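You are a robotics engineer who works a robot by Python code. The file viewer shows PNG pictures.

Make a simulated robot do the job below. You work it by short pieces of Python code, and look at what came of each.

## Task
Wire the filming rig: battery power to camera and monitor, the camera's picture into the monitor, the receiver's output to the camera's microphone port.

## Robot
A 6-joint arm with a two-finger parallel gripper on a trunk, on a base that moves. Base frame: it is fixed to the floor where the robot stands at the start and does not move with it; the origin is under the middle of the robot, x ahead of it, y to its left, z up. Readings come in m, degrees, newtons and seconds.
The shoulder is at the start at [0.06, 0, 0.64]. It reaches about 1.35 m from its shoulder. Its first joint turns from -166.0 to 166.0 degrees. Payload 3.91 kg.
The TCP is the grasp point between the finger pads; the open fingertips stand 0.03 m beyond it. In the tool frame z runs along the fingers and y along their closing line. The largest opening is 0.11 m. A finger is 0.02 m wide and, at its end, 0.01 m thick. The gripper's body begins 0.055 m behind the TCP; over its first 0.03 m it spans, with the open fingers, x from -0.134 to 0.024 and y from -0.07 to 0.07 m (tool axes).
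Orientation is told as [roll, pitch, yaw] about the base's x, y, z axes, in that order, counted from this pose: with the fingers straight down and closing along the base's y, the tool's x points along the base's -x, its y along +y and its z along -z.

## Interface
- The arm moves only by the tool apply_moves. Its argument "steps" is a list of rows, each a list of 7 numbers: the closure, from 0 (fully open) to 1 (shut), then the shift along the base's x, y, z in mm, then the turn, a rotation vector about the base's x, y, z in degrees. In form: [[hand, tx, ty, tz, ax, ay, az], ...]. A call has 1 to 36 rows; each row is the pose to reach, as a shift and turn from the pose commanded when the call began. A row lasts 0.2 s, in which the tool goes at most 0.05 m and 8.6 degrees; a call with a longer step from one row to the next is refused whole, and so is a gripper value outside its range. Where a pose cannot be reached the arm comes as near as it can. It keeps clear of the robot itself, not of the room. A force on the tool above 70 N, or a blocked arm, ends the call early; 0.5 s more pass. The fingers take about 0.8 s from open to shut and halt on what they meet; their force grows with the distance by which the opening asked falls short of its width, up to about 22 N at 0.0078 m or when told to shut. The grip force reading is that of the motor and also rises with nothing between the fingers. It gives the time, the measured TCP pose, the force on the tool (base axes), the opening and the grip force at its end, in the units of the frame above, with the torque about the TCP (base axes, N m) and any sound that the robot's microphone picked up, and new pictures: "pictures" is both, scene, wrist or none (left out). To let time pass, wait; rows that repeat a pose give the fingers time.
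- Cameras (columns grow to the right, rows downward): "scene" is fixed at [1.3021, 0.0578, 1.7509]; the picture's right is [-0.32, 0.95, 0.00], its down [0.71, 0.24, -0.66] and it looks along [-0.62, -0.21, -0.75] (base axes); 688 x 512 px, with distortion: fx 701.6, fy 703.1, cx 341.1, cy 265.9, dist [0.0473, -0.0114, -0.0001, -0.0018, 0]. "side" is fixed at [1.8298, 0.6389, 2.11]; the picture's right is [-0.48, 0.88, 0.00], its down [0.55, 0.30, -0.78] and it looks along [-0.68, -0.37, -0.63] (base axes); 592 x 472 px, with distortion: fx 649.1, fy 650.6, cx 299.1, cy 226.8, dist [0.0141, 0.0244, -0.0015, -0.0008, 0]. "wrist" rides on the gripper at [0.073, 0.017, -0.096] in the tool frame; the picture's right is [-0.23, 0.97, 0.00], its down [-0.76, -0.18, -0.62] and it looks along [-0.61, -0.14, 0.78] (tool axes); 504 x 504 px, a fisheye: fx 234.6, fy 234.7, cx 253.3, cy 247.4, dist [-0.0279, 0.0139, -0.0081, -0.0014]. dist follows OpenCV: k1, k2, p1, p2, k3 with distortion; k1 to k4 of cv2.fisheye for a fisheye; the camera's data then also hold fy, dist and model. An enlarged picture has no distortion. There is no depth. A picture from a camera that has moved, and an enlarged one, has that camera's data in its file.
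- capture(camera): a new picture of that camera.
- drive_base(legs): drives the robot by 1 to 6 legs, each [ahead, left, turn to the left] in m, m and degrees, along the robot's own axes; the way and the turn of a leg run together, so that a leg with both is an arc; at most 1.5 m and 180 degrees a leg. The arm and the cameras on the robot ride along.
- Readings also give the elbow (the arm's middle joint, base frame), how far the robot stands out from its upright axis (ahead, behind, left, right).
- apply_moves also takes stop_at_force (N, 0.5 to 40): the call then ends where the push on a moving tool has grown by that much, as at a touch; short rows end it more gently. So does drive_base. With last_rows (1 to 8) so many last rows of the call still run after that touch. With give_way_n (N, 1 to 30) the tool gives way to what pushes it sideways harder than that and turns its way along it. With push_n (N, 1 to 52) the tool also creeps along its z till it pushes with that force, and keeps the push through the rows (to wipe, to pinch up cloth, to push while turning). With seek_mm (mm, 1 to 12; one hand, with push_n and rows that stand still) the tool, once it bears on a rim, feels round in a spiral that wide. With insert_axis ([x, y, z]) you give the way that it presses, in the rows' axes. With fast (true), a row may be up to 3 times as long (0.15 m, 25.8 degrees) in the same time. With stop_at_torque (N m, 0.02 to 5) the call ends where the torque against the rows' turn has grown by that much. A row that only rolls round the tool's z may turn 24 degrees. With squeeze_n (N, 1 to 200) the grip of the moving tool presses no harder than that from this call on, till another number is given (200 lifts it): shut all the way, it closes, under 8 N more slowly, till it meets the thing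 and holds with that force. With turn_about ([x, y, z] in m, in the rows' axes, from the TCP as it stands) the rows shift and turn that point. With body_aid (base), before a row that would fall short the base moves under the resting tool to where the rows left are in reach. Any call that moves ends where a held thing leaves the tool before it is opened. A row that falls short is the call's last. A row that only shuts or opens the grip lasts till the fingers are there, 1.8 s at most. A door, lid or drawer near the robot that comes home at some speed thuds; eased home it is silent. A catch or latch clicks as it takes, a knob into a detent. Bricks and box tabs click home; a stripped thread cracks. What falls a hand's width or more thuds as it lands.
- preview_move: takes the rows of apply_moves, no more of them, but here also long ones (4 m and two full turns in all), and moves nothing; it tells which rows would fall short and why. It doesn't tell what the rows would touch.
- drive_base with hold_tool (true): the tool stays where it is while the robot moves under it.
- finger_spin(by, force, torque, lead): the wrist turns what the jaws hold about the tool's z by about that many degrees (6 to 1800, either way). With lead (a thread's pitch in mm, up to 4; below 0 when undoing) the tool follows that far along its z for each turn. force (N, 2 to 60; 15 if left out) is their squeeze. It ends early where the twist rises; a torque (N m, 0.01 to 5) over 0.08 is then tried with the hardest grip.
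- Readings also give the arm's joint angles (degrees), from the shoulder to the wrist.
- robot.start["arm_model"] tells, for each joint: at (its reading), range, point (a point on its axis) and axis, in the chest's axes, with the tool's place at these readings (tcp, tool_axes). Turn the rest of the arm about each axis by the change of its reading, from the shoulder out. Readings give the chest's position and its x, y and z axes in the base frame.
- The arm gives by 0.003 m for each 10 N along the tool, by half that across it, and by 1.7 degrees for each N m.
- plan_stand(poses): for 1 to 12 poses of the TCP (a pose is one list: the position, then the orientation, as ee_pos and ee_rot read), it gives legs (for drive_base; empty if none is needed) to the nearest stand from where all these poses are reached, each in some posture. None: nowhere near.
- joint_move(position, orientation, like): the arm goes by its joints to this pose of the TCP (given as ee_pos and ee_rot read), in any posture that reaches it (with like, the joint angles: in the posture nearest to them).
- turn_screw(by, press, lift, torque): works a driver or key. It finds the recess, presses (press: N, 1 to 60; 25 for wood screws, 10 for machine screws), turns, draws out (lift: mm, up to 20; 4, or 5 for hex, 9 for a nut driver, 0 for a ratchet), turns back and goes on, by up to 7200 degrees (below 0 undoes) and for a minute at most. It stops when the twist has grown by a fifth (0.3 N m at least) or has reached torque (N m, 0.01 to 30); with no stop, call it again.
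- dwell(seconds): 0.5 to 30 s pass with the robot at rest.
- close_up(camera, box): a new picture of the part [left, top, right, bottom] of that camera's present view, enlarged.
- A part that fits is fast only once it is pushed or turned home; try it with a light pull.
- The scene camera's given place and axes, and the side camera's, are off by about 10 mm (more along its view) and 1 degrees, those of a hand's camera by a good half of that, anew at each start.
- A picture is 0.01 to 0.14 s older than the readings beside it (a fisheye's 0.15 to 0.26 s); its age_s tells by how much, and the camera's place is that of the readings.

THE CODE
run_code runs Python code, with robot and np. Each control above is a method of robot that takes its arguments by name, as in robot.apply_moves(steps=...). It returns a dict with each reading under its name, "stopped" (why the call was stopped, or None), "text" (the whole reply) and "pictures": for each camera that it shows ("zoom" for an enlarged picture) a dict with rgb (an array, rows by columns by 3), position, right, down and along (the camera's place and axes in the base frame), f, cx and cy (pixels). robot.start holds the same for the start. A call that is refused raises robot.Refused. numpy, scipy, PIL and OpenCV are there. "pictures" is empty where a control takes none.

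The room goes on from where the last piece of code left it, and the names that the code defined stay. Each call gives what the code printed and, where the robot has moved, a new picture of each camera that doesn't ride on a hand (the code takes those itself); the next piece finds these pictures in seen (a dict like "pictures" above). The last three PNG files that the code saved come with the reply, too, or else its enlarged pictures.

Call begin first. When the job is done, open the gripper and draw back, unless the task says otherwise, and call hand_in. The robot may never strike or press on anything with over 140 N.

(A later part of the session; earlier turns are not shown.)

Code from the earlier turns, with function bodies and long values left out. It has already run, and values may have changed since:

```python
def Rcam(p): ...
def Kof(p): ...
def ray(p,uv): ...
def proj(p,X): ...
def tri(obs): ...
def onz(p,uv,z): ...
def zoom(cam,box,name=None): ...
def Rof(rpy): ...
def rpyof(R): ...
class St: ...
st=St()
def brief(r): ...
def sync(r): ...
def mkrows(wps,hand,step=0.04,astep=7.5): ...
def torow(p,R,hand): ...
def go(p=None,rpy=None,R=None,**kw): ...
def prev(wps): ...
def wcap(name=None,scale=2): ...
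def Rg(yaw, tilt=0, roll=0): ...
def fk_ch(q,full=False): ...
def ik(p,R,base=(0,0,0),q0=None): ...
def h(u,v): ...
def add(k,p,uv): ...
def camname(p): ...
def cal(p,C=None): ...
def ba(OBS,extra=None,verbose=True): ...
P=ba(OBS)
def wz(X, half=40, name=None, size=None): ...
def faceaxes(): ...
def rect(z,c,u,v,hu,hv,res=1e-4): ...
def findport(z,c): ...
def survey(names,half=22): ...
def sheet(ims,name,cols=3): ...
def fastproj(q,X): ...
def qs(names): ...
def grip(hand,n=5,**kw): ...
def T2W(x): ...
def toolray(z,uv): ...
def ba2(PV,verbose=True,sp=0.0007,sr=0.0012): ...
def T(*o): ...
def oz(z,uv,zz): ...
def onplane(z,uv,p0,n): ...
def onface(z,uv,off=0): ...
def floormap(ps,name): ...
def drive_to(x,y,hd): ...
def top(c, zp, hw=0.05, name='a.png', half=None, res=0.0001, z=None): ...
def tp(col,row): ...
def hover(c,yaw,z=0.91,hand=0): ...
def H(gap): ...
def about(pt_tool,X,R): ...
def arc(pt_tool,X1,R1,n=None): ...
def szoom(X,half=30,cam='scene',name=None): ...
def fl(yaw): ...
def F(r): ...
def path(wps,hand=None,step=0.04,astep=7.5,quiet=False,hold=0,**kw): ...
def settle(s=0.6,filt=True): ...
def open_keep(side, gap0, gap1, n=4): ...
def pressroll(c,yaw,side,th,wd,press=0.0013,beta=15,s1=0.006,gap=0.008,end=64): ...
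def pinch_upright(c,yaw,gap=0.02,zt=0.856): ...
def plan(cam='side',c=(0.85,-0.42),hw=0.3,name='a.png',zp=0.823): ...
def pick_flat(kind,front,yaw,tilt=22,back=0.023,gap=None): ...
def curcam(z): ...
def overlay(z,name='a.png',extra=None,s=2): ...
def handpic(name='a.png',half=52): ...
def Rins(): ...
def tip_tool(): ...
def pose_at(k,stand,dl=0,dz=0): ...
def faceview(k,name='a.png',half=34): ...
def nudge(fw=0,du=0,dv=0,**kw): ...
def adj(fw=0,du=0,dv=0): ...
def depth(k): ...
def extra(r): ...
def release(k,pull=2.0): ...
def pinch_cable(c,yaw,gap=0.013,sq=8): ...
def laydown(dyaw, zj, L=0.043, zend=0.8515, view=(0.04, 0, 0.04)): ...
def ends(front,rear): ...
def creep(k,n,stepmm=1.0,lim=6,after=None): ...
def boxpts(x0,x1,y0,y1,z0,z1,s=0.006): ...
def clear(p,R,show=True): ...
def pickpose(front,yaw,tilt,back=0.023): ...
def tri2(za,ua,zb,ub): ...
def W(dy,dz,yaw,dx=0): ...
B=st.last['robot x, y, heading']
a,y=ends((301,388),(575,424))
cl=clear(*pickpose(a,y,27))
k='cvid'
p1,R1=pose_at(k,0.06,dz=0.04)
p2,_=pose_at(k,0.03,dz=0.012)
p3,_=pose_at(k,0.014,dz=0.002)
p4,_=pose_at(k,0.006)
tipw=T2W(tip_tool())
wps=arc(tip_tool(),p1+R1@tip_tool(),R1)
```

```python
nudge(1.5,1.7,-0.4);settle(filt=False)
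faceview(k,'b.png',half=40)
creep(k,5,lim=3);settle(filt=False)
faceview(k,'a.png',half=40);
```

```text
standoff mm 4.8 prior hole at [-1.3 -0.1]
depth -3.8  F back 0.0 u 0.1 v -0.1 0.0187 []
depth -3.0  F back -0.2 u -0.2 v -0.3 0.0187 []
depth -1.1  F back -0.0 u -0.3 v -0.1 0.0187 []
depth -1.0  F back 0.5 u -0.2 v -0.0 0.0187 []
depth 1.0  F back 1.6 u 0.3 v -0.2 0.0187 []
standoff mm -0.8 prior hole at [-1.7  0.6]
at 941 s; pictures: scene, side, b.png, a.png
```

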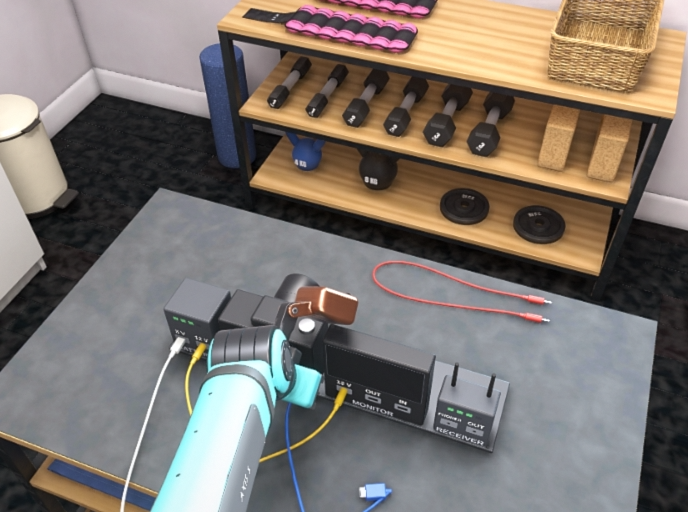

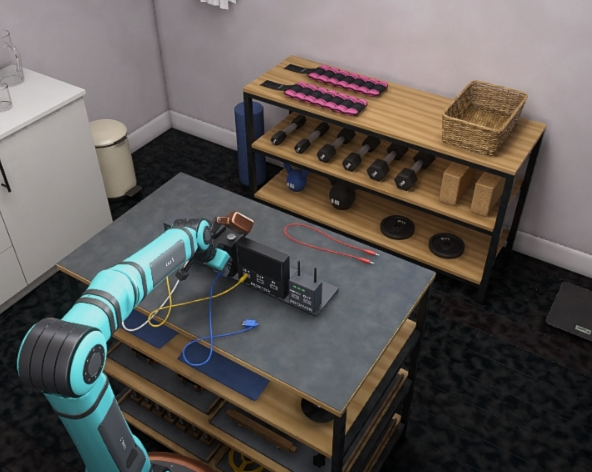

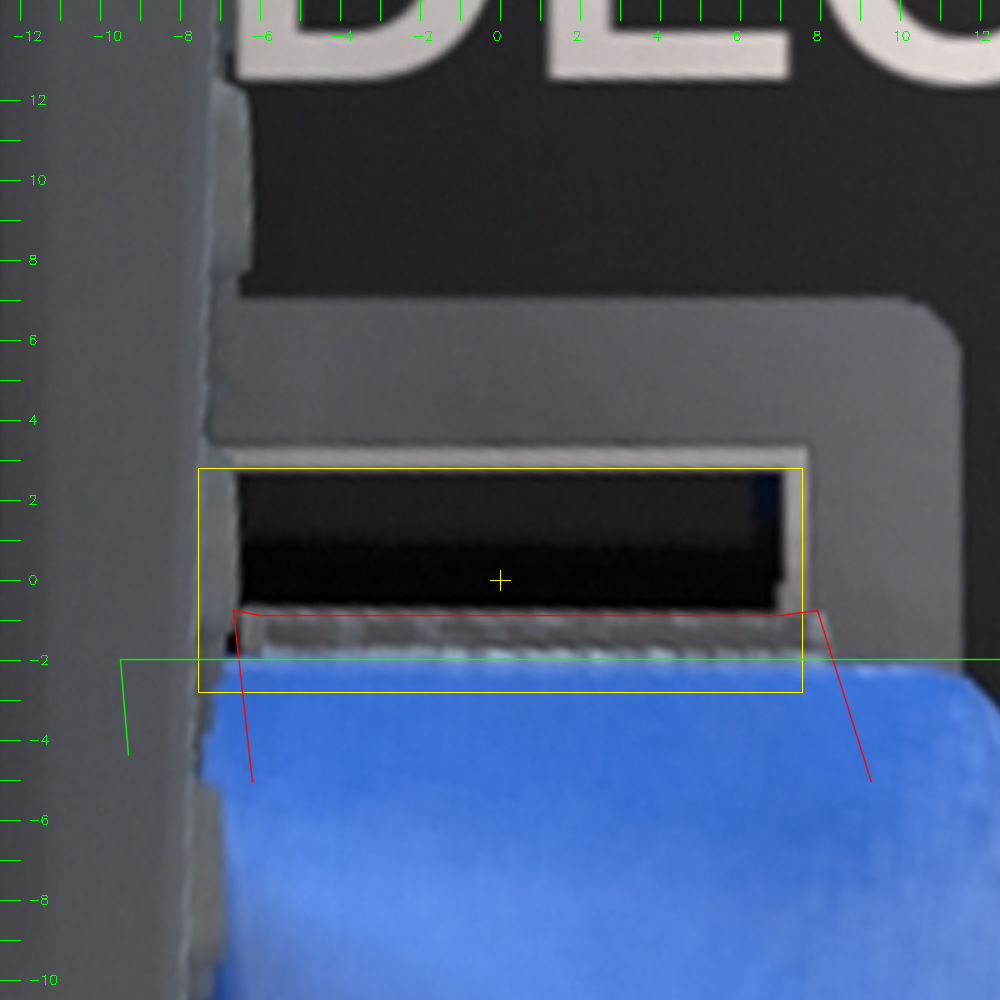

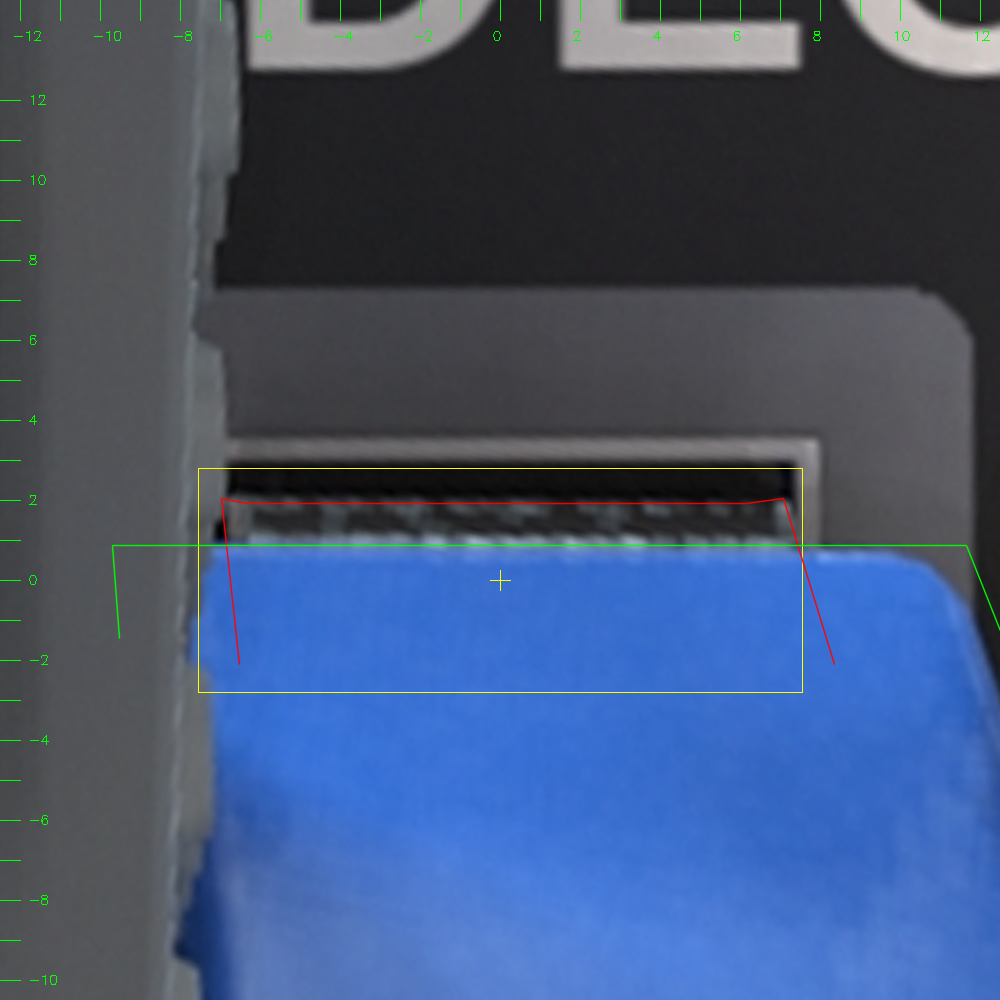

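```python
sn=creep(k,14,lim=18);print(sn)
faceview(k,'a.png',half=40);handpic('b.png',70);
```

```text
depth 0.7  F back 2.4 u 0.8 v 0.7 0.0187 []
depth 1.7  F back 5.1 u 0.1 v -0.4 0.0187 []
depth 2.0  F back 5.6 u 0.7 v -0.5 0.0187 []
depth 2.5  F back 6.3 u -0.6 v -0.7 0.0187 []
depth 3.3  F back 8.6 u 0.2 v -0.5 0.0187 []
depth 3.7  F back 9.6 u 1.9 v -0.6 0.0187 []
depth 6.3  F back 10.7 u 1.1 v -0.4 0.0187 []
depth 6.8  F back 9.2 u 2.3 v -0.5 0.0187 []
depth 8.5  F back 9.2 u 0.5 v -0.1 0.0187 ['heard: snap']
depth 9.2  F back 10.0 u 0.1 v 0.4 0.0187 []
depth 9.2  F back 14.9 u 0.9 v 0.3 0.0187 []
True
standoff mm -10.6 prior hole at [-0.4  0.4]
at 950 s; pictures: scene, side, a.png, b.png
```

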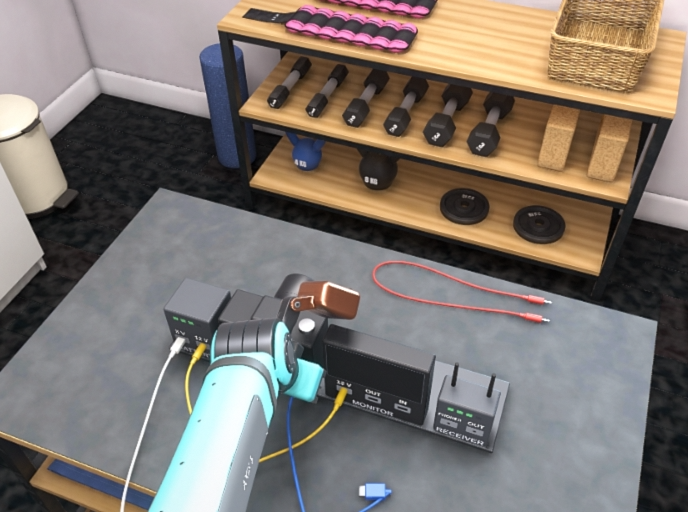

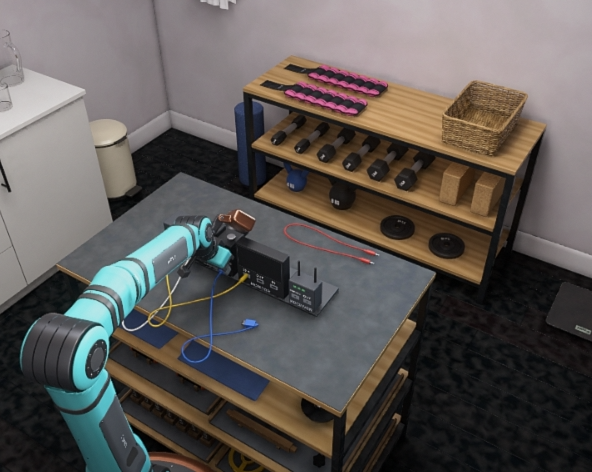

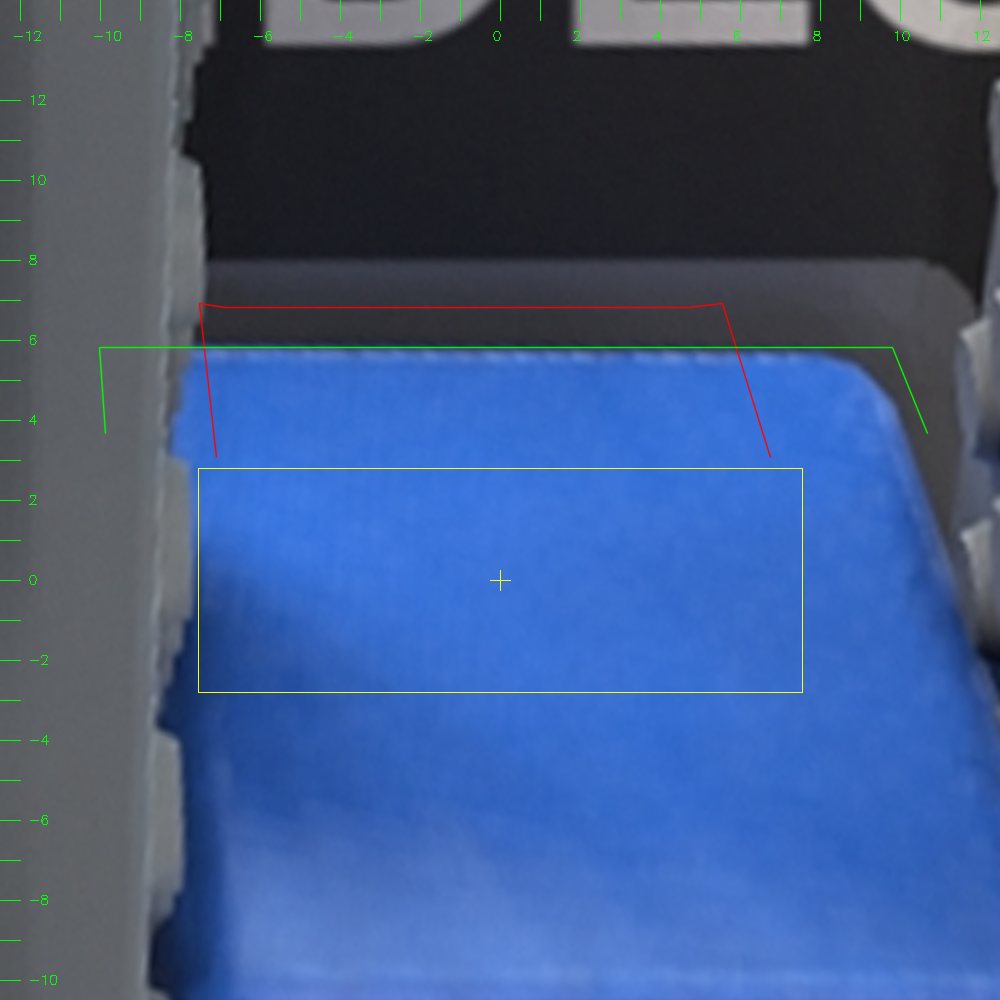

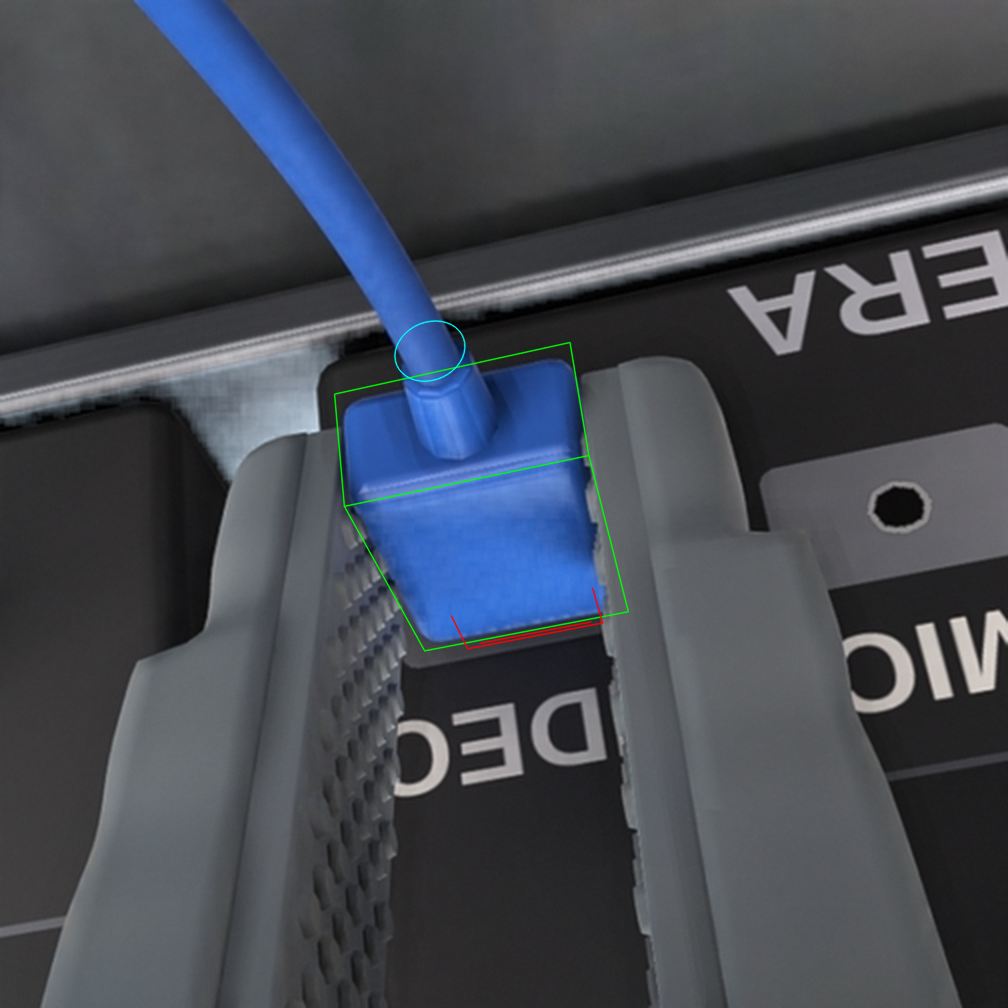

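```python
release(k)
go(st.p+[0.01,0,0.09],quiet=True)
go([0.87,-0.09,1.04],R=Rg(200,0),hand=0,quiet=True);settle()
top((0.92,-0.12),0.826,0.2,'a.png',res=4e-4);szoom(P['cvid'],30,'side','b.png');
```

```text
depth 9.2  F back 12.9 u -0.1 v 0.5 []
depth 9.2  F back 8.6 u 1.1 v -0.0 []
depth 9.2  F back 4.6 u 0.8 v -0.0 []
depth 9.2  F back 0.5 u -0.7 v 0.0 []
depth 8.5  F back -3.8 u -2.2 v 0.1 []
[-0.29  0.1   0.4 ] []
[]
at 964 s; pictures: scene, side, a.png, b.png
```

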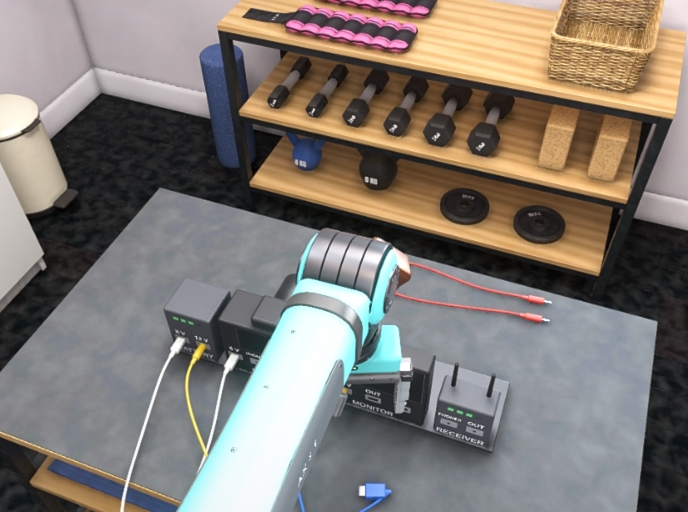

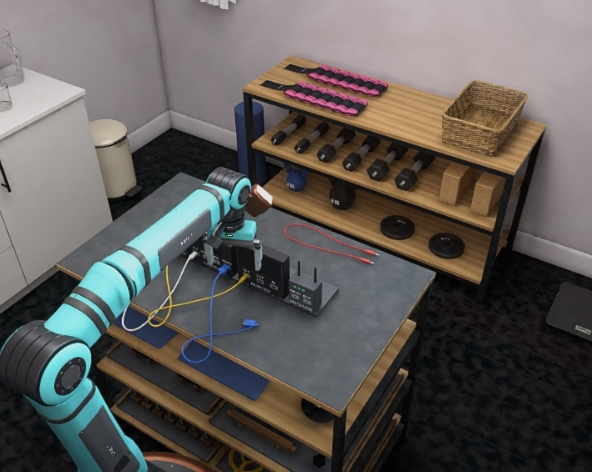

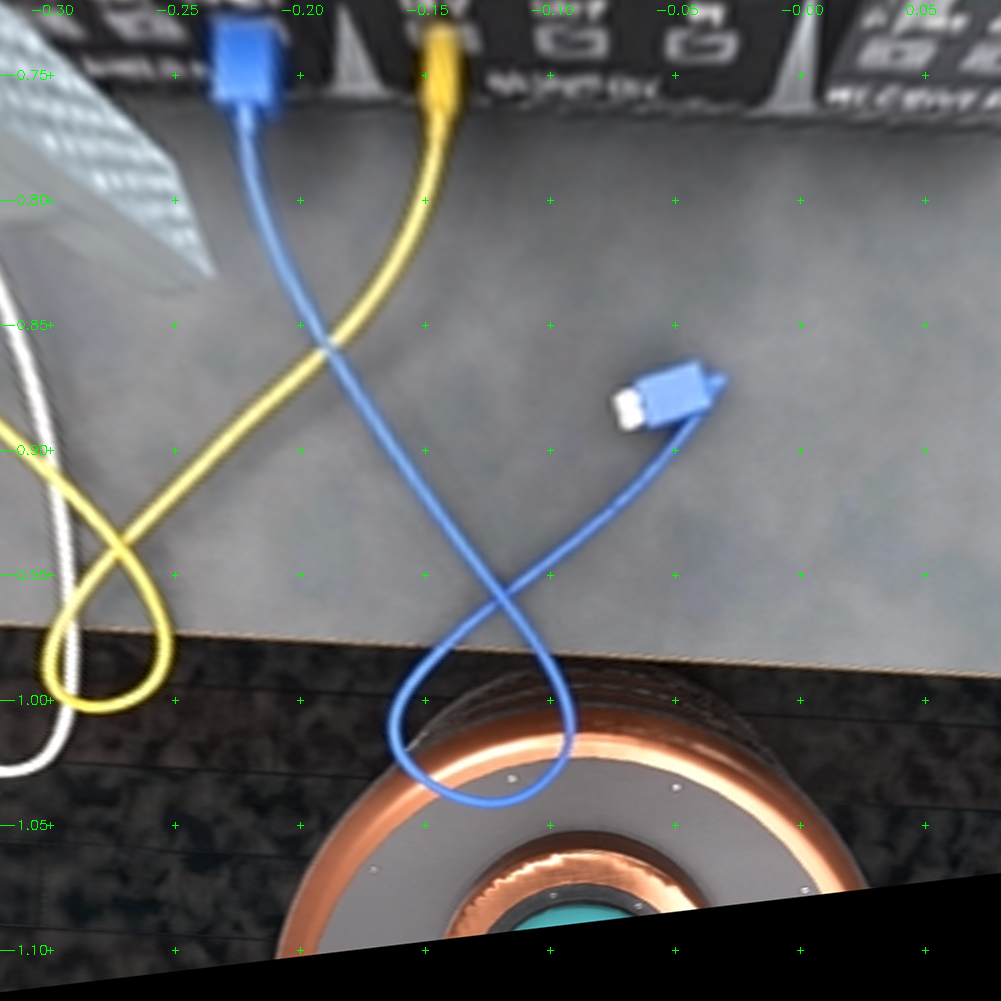

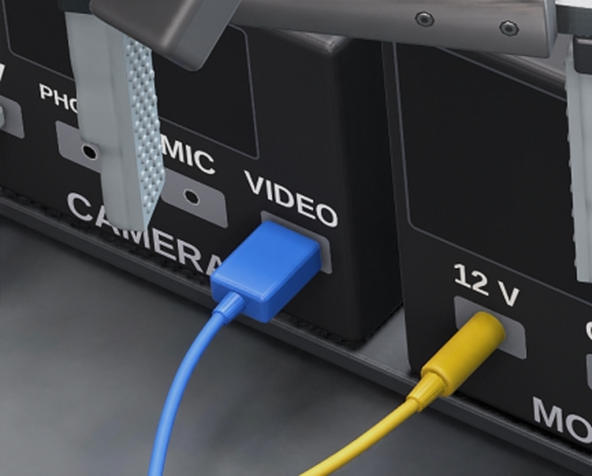

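```python
go([0.89,-0.08,1.04],R=Rg(286,0),hand=0,quiet=True,astep=8)
hover((0.879,-0.052),286,0.91)
top((0.882,-0.052),0.831,0.04,'a.png');szoom([0.879,-0.052,0.825],18,'side','b.png');szoom([0.879,-0.052,0.825],28,'scene','c.png');
```

```text
at 969 s; pictures: scene, side, a.png, b.png, c.png
```

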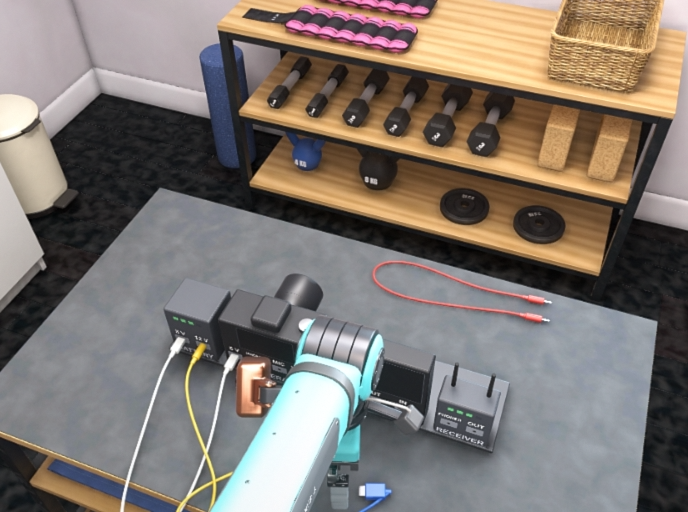

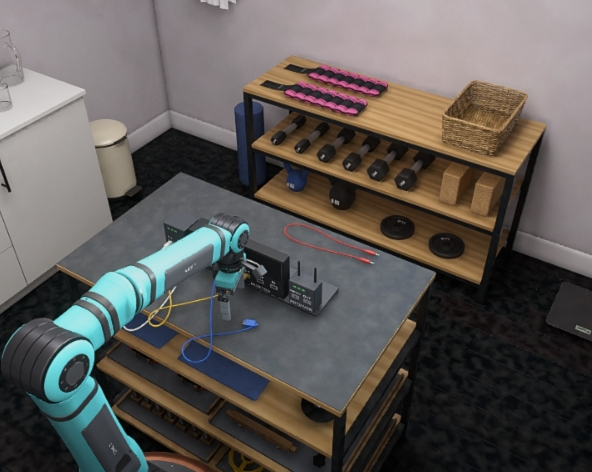

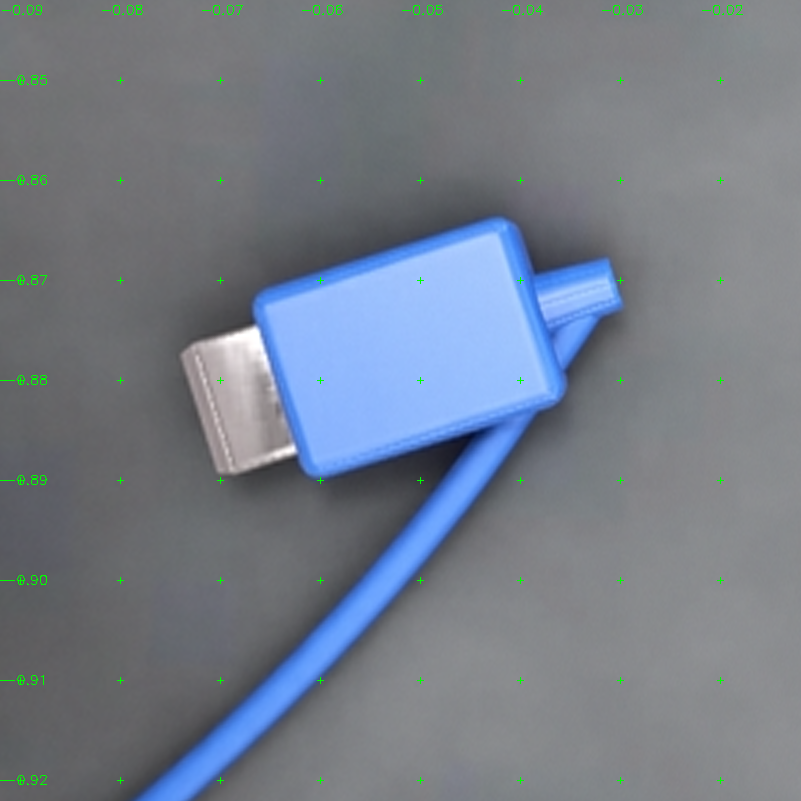

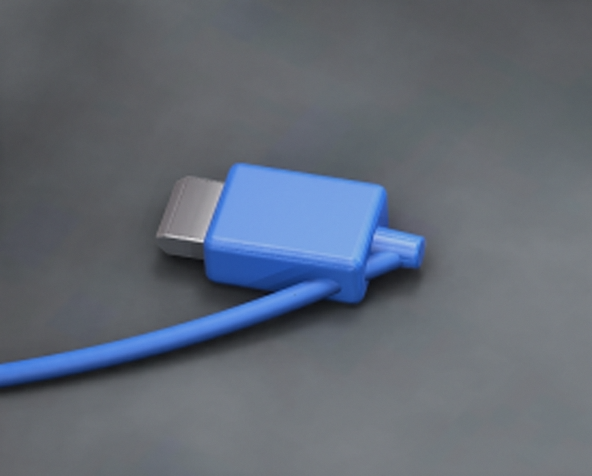

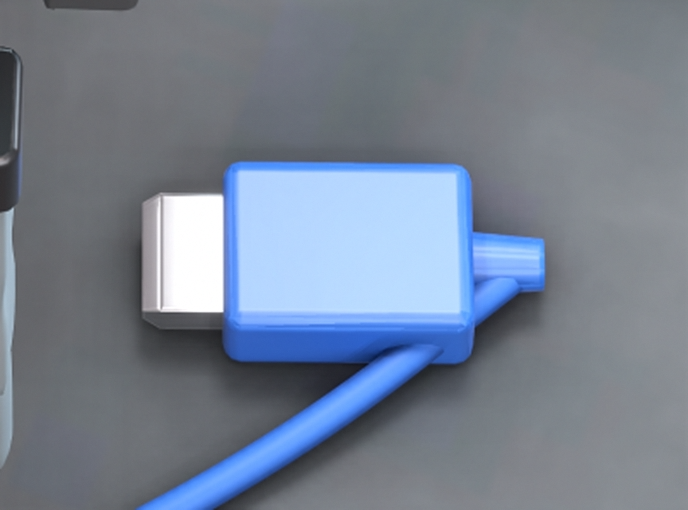

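```python
a,y=ends((278,388),(540,309));f,l=fl(y)
c=a+f*0.0115
clear([c[0],c[1],0.851],Rg(y,0))
tgt=np.array([0.865,0.15]);clear([*tgt,0.851],Rg(185,0));print(ik([*tgt,0.851],Rg(185,0),B))
clear(*pickpose(tgt+[0.0115,0],185,27))
go([c[0],c[1],0.90],R=Rg(y,0),hand=H(0.021),quiet=True);grip(H(0.021),3);settle()
go([c[0],c[1],0.868],step=0.015,quiet=True);settle();settle()
wz(T2W([0,0,0.04]),55,'a.png');
```

```text
[ 0.8808 -0.0642  0.831 ] 286.77946228380273 0.027365123789232164
[(47.0, 'bar', 'mon'), (54.2, 'wrist', 'mon'), (74.9, 'copper', 'cam')]
[(35.4, 'copper', 'rec'), (47.4, 'copper', 'ant2'), (63.5, 'gray', 'rec')]
(array([ 26.5,  -4.3, 118.2,  -0.2,  66.2, -33.6]), 0.0)
[(68.9, 'bar', 'table'), (70.0, 'copper', 'rec'), (79.7, 'cam', 'table')]
at 973 s; pictures: scene, side, a.png
```

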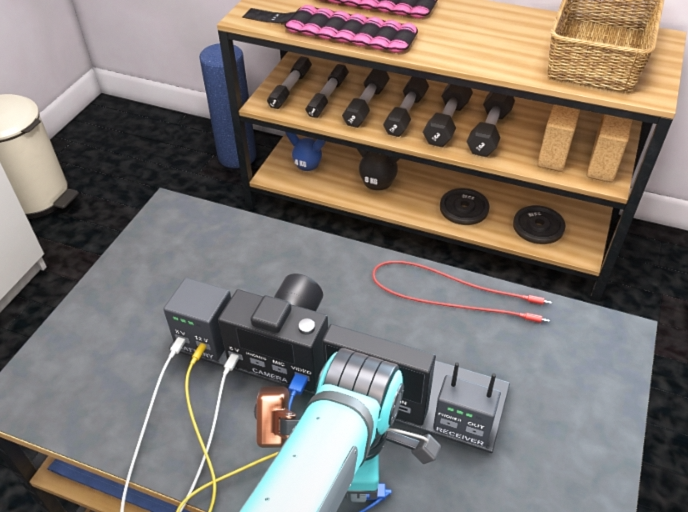

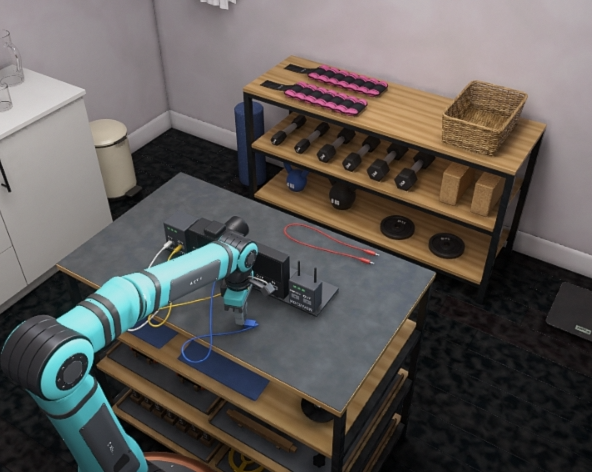

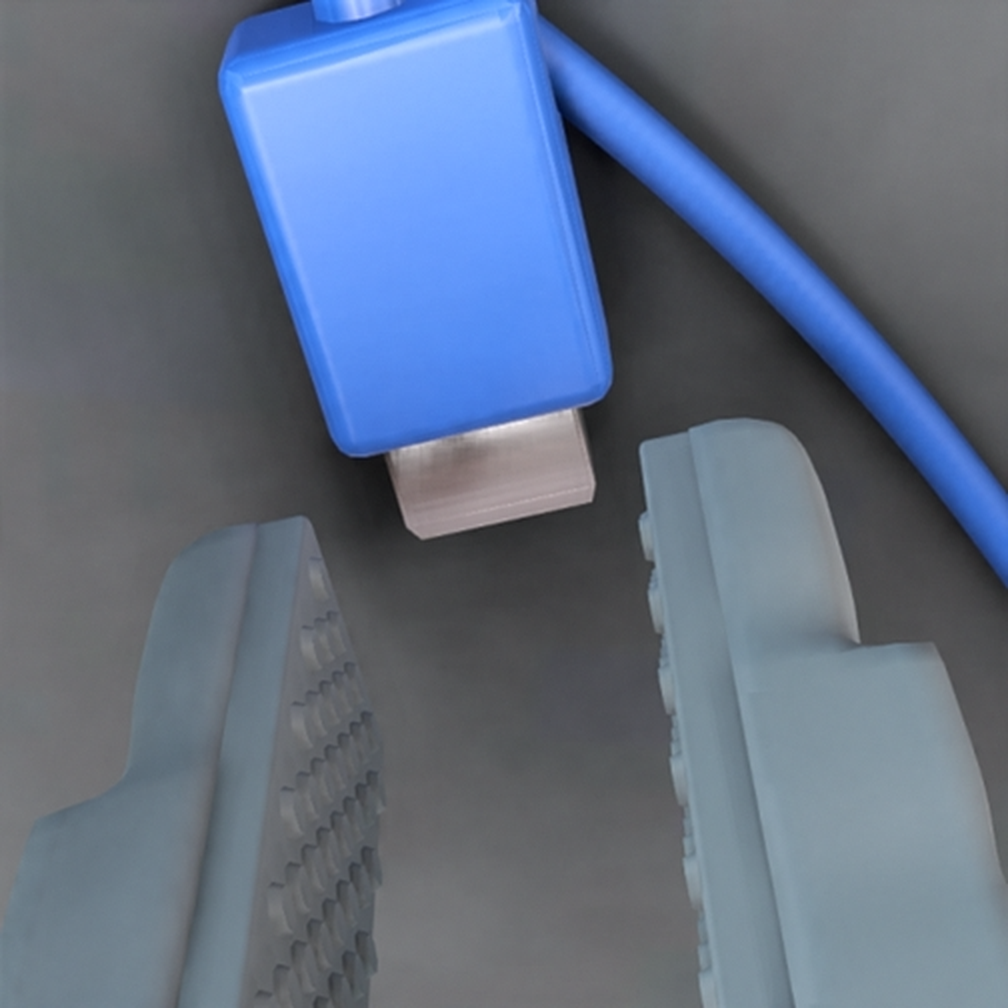

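```python
go([c[0],c[1],0.8512],step=0.003,quiet=True,stop_at_force=2)
r=grip(1.0,7,squeeze_n=15);print(r['finger_gap'],F(r))
go(st.p+[0,0,0.02],step=0.006,quiet=True);settle()
wz(T2W([0.01,0,0.03]),55,'a.png')
wps=[(np.array([0.885,-0.06,0.93]),Rg(275,0)),(np.array([0.885,-0.01,0.96]),Rg(250,0)),(np.array([0.88,0.06,0.96]),Rg(215,0)),(np.array([0.87,0.15,0.94]),Rg(185,0)),(np.array([0.865,0.15,0.88]),Rg(185,0))]
print([clear(p,R,False) for p,R in wps])
path(wps,step=0.015,astep=4,quiet=True);settle()
wz(T2W([0.01,0,0.03]),70,'b.png');print(st.last['finger_gap'],F(st.last))
```

```text
0.0132 [-0.08  0.07  0.19]
[50.3, 38.0, 38.0, 52.7, 37.7]
0.0132 [-0.2   0.12  0.03]
at 987 s; pictures: scene, side, a.png, b.png
```

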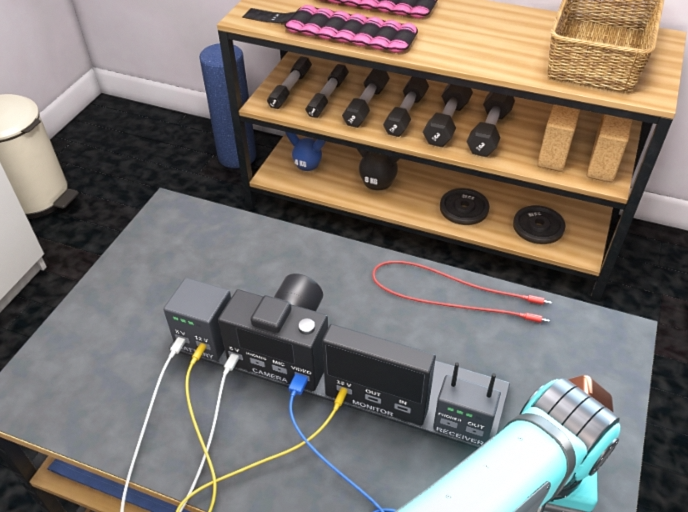

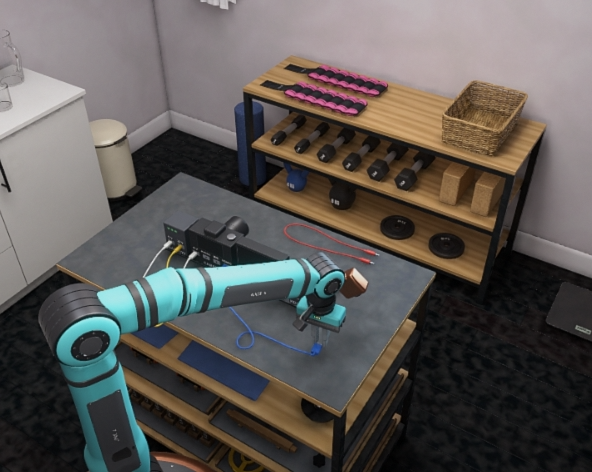

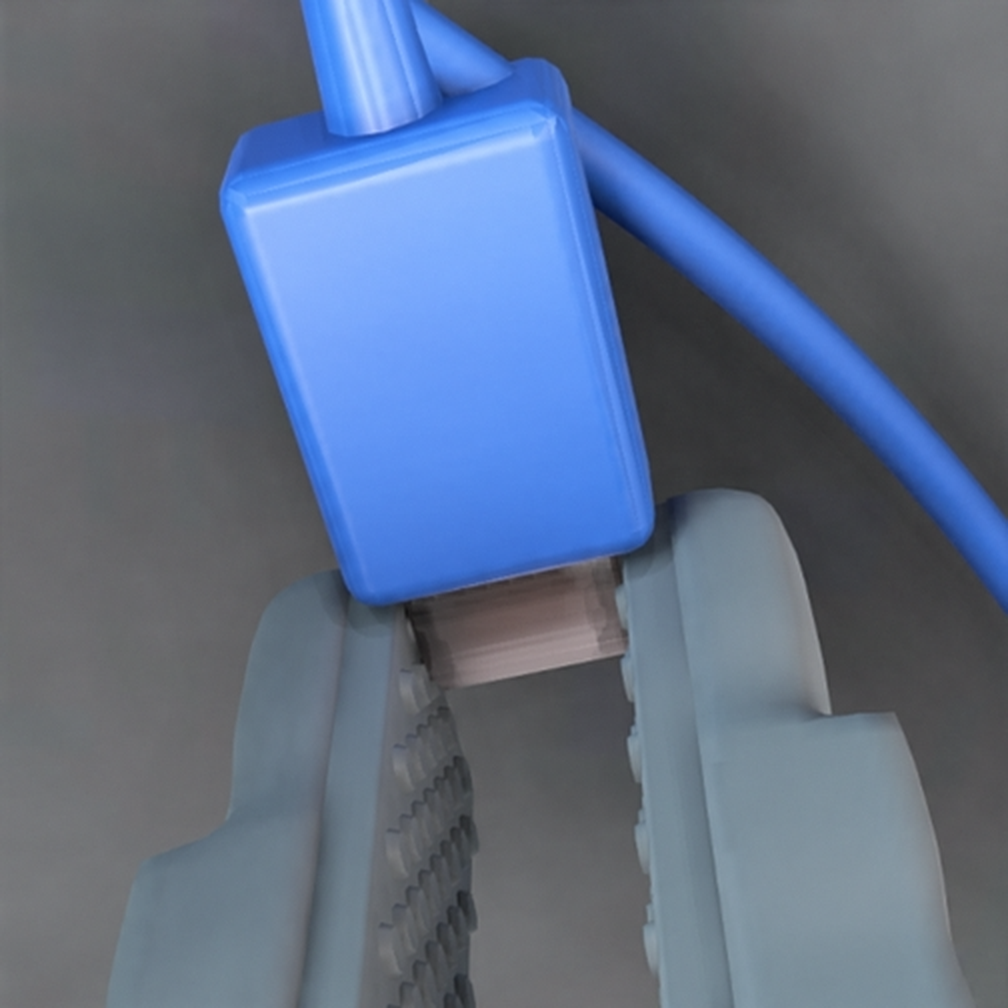

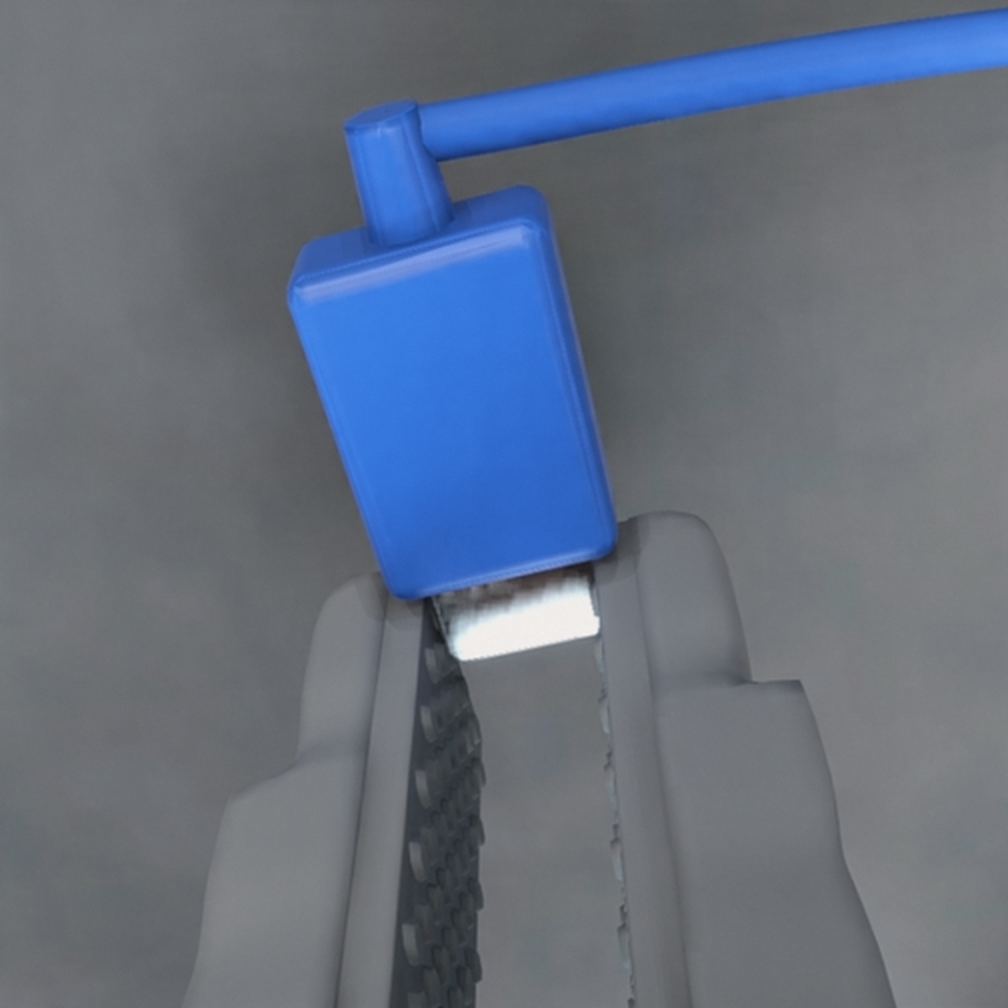

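```python
go([0.868,0.14,0.862],R=Rg(172,0),step=0.01,astep=4,quiet=True);settle()
go([0.868,0.14,0.8515],step=0.003,quiet=True,stop_at_force=2)
for g in (0.018,0.026): grip(H(g),3)
go(st.p+[-0.003,0,0.05],step=0.012,quiet=True)
c=np.array([0.868,0.14,0])-fl(172)[0]*0.0255
hover(c,172,0.91)
top(c,0.831,0.04,'a.png');
```

```text
at 997 s; pictures: scene, side, a.png
```

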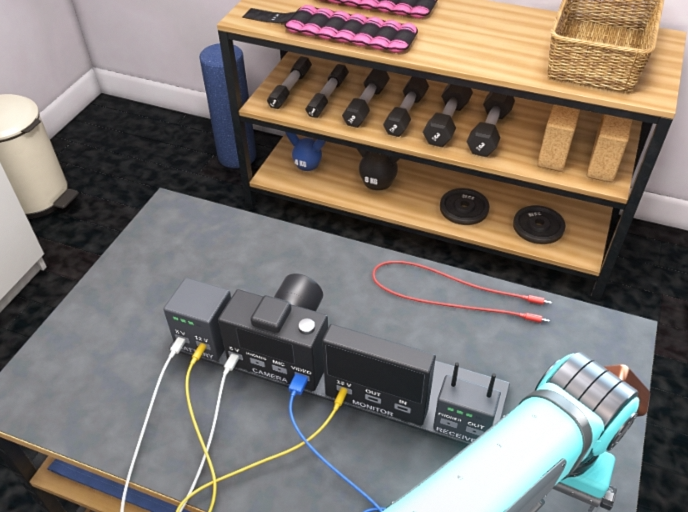

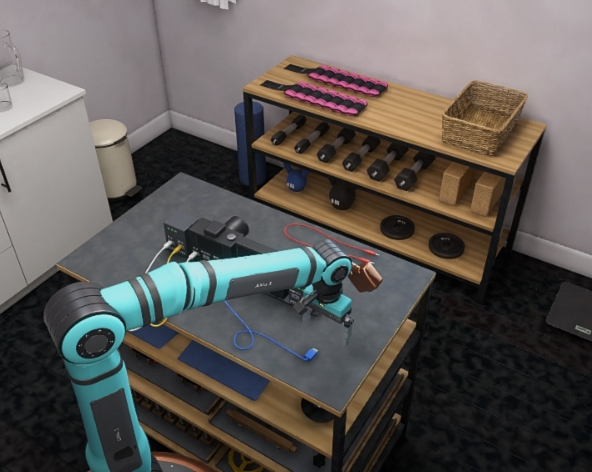

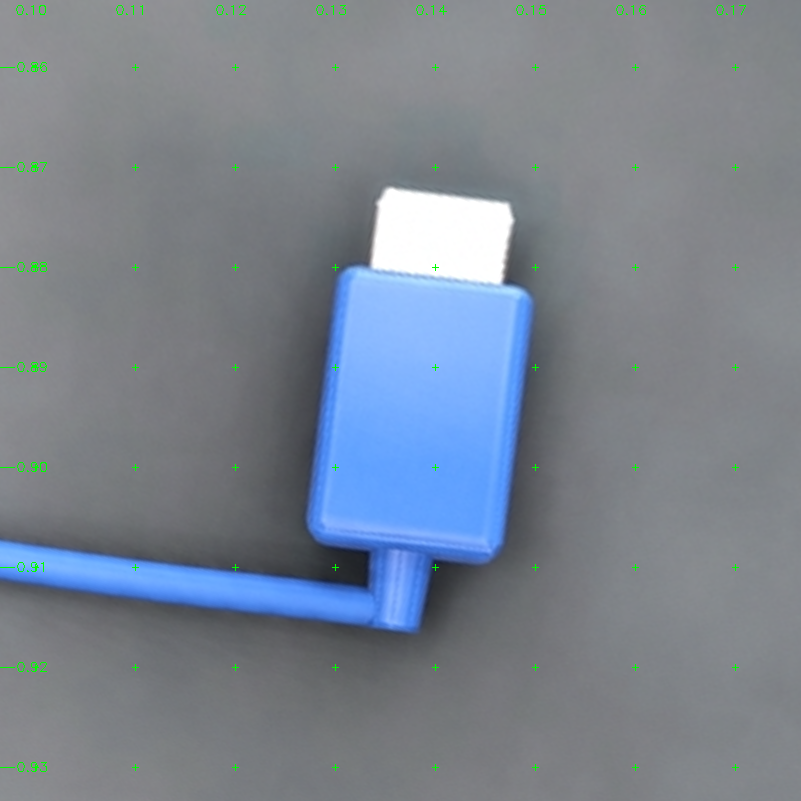

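```python
a,y=ends((437,275),(404,551))
cl=clear(*pickpose(a,y,28));print(ik(*pickpose(a,y,28),B))
assert cl>8
go(st.p+[0,0,0.02],hand=H(0.03),quiet=True)
pick_flat('hdmi',a,y,28,back=0.023,gap=0.03)
go(st.p+[0,0,0.03],step=0.01,quiet=True);settle()
adj(0.7,-0.2,0.8);handpic()
for s in (0.006,-0.009): clear(*pose_at('min',s))
print(ik(*pose_at('min',0),B))
```

```text
[0.8808 0.1402 0.831 ] 173.18178542834823 0.02779658252375647
[(68.0, 'bar', 'table'), (75.8, 'copper', 'rec'), (79.5, 'cam', 'table')]
(array([ 33.1, -16.7, 131.7,  19.4,  41.7, -40.5]), 0.0)
pos [0.9091 0.1368 0.8517] rot [-0.1, -28.1, 173.1] F [-0.2, -0.4, 0.8] T [-0.01, 0.05, -0.02] gap 0.0303 ff 0.3 J [32.9, -17.1, 0.0, 131.8, 19.6, 41.6, -40.2] stop: stopped in row 12: the force on the tool changed by as much as was asked; the commanded pose now lies on the row's line, as far along as the tool got
   > joints allow a turn about the tool's z of: [210.0, -130.0]
   > stopped in row 12: the force on the tool changed by as much as was asked; the commanded pose now lies on the row's line, as far along as the tool got
touch dz 0.0005168565863733487 [-0.07 -0.36  0.41]
gap 0.0193 22.1 [0.06 0.01 0.04]
[(5.7, 'copper', 'mon'), (17.3, 'copper', 'ant1'), (32.3, 'gray', 'mon')]
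[(5.7, 'copper', 'mon'), (11.7, 'copper', 'ant1'), (17.3, 'gray', 'mon')]
(array([  4.4, -14.2, 125.3,   3. ,  41.1,  -6.2]), 0.0)
at 1011 s; pictures: scene, side, a.png
```

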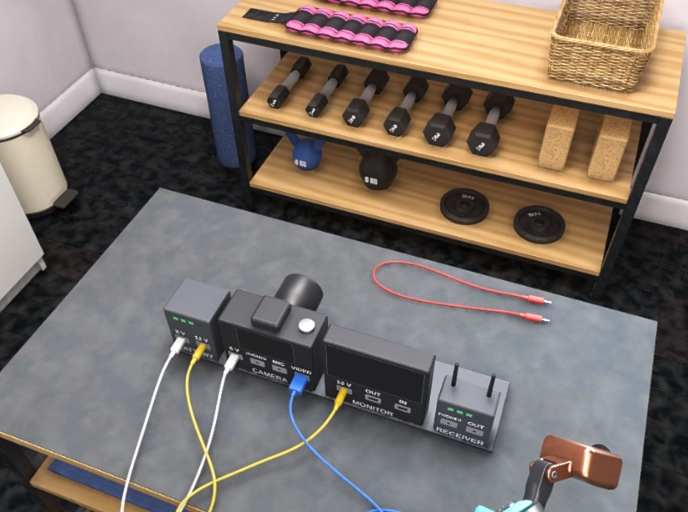

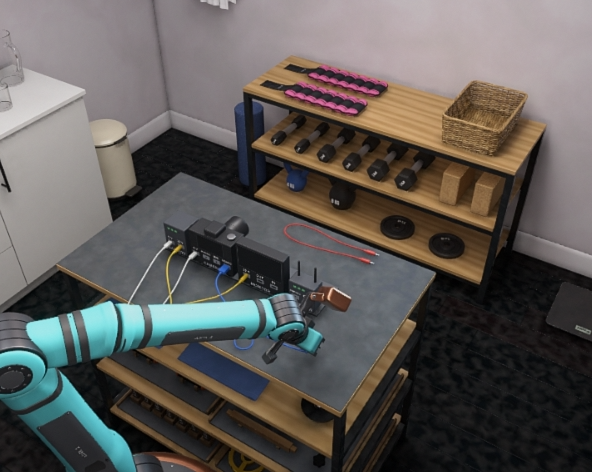

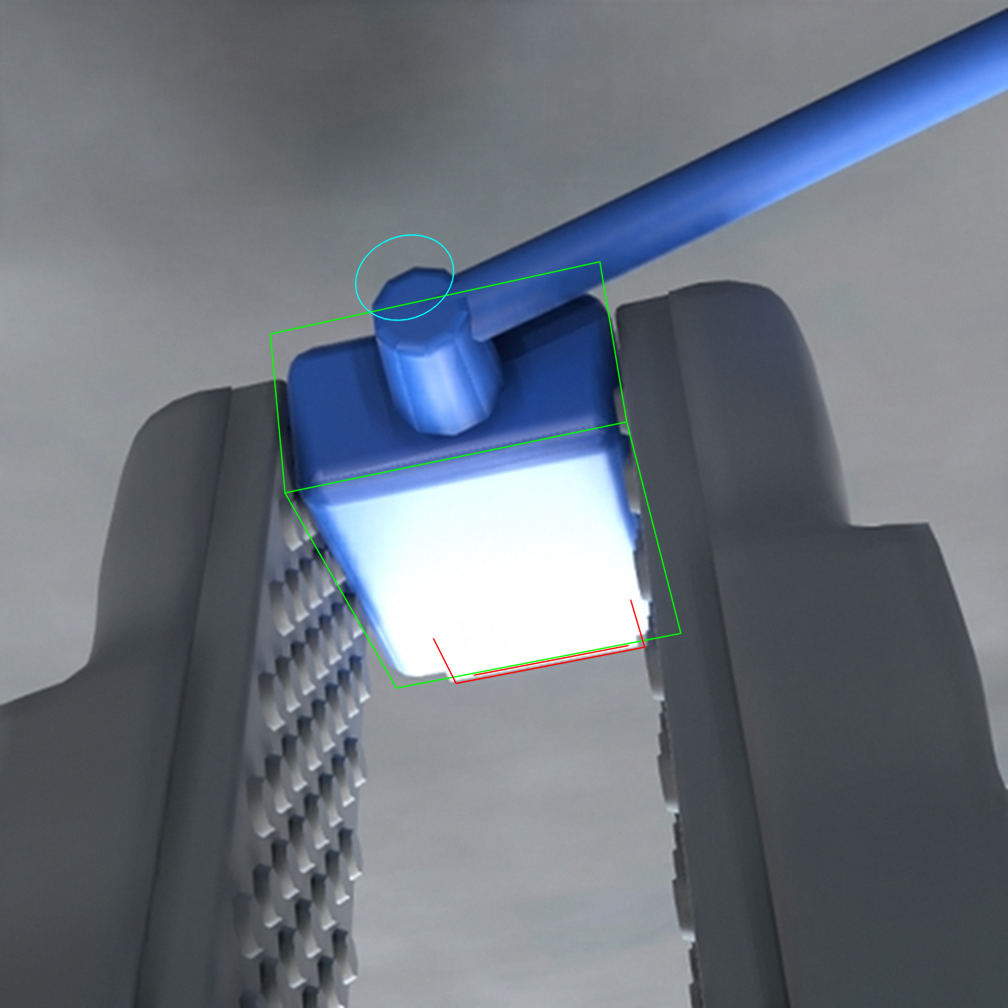

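```python
k='min'
P[k]=P[k]+[0,0.0010,-0.0002]
p1,R1=pose_at(k,0.06,dz=0.04);p2,_=pose_at(k,0.03,dz=0.012);p3,_=pose_at(k,0.014,dz=0.002);p4,_=pose_at(k,0.006)
tipw=T2W(tip_tool())
path(arc(tip_tool(),tipw+[-0.01,-0.01,0.07],st.R),step=0.015,quiet=True)
wps=arc(tip_tool(),p1+R1@tip_tool(),R1)
print(min(clear(p,R,False) for p,R in wps+[(p2,R1),(p3,R1)]))
assert min(clear(p,R,False) for p,R in wps)>8
path(wps,step=0.015,astep=5,quiet=True)
path([(p2,R1),(p3,R1)],step=0.008,quiet=True,stop_at_force=4);settle()
go(p4,step=0.003,quiet=True,stop_at_force=3);settle();settle()
faceview(k,'a.png',half=40);handpic('b.png',90);print(F(st.last),st.last['joint angles'])
```

```text
7.5
standoff mm 6.0 prior hole at [-0.7  0.4]
[-0.04 -0.02  0.37] [4.6, -15.0, 0.0, 125.8, 3.5, 41.2, -6.5]
at 1024 s; pictures: scene, side, a.png, b.png
```

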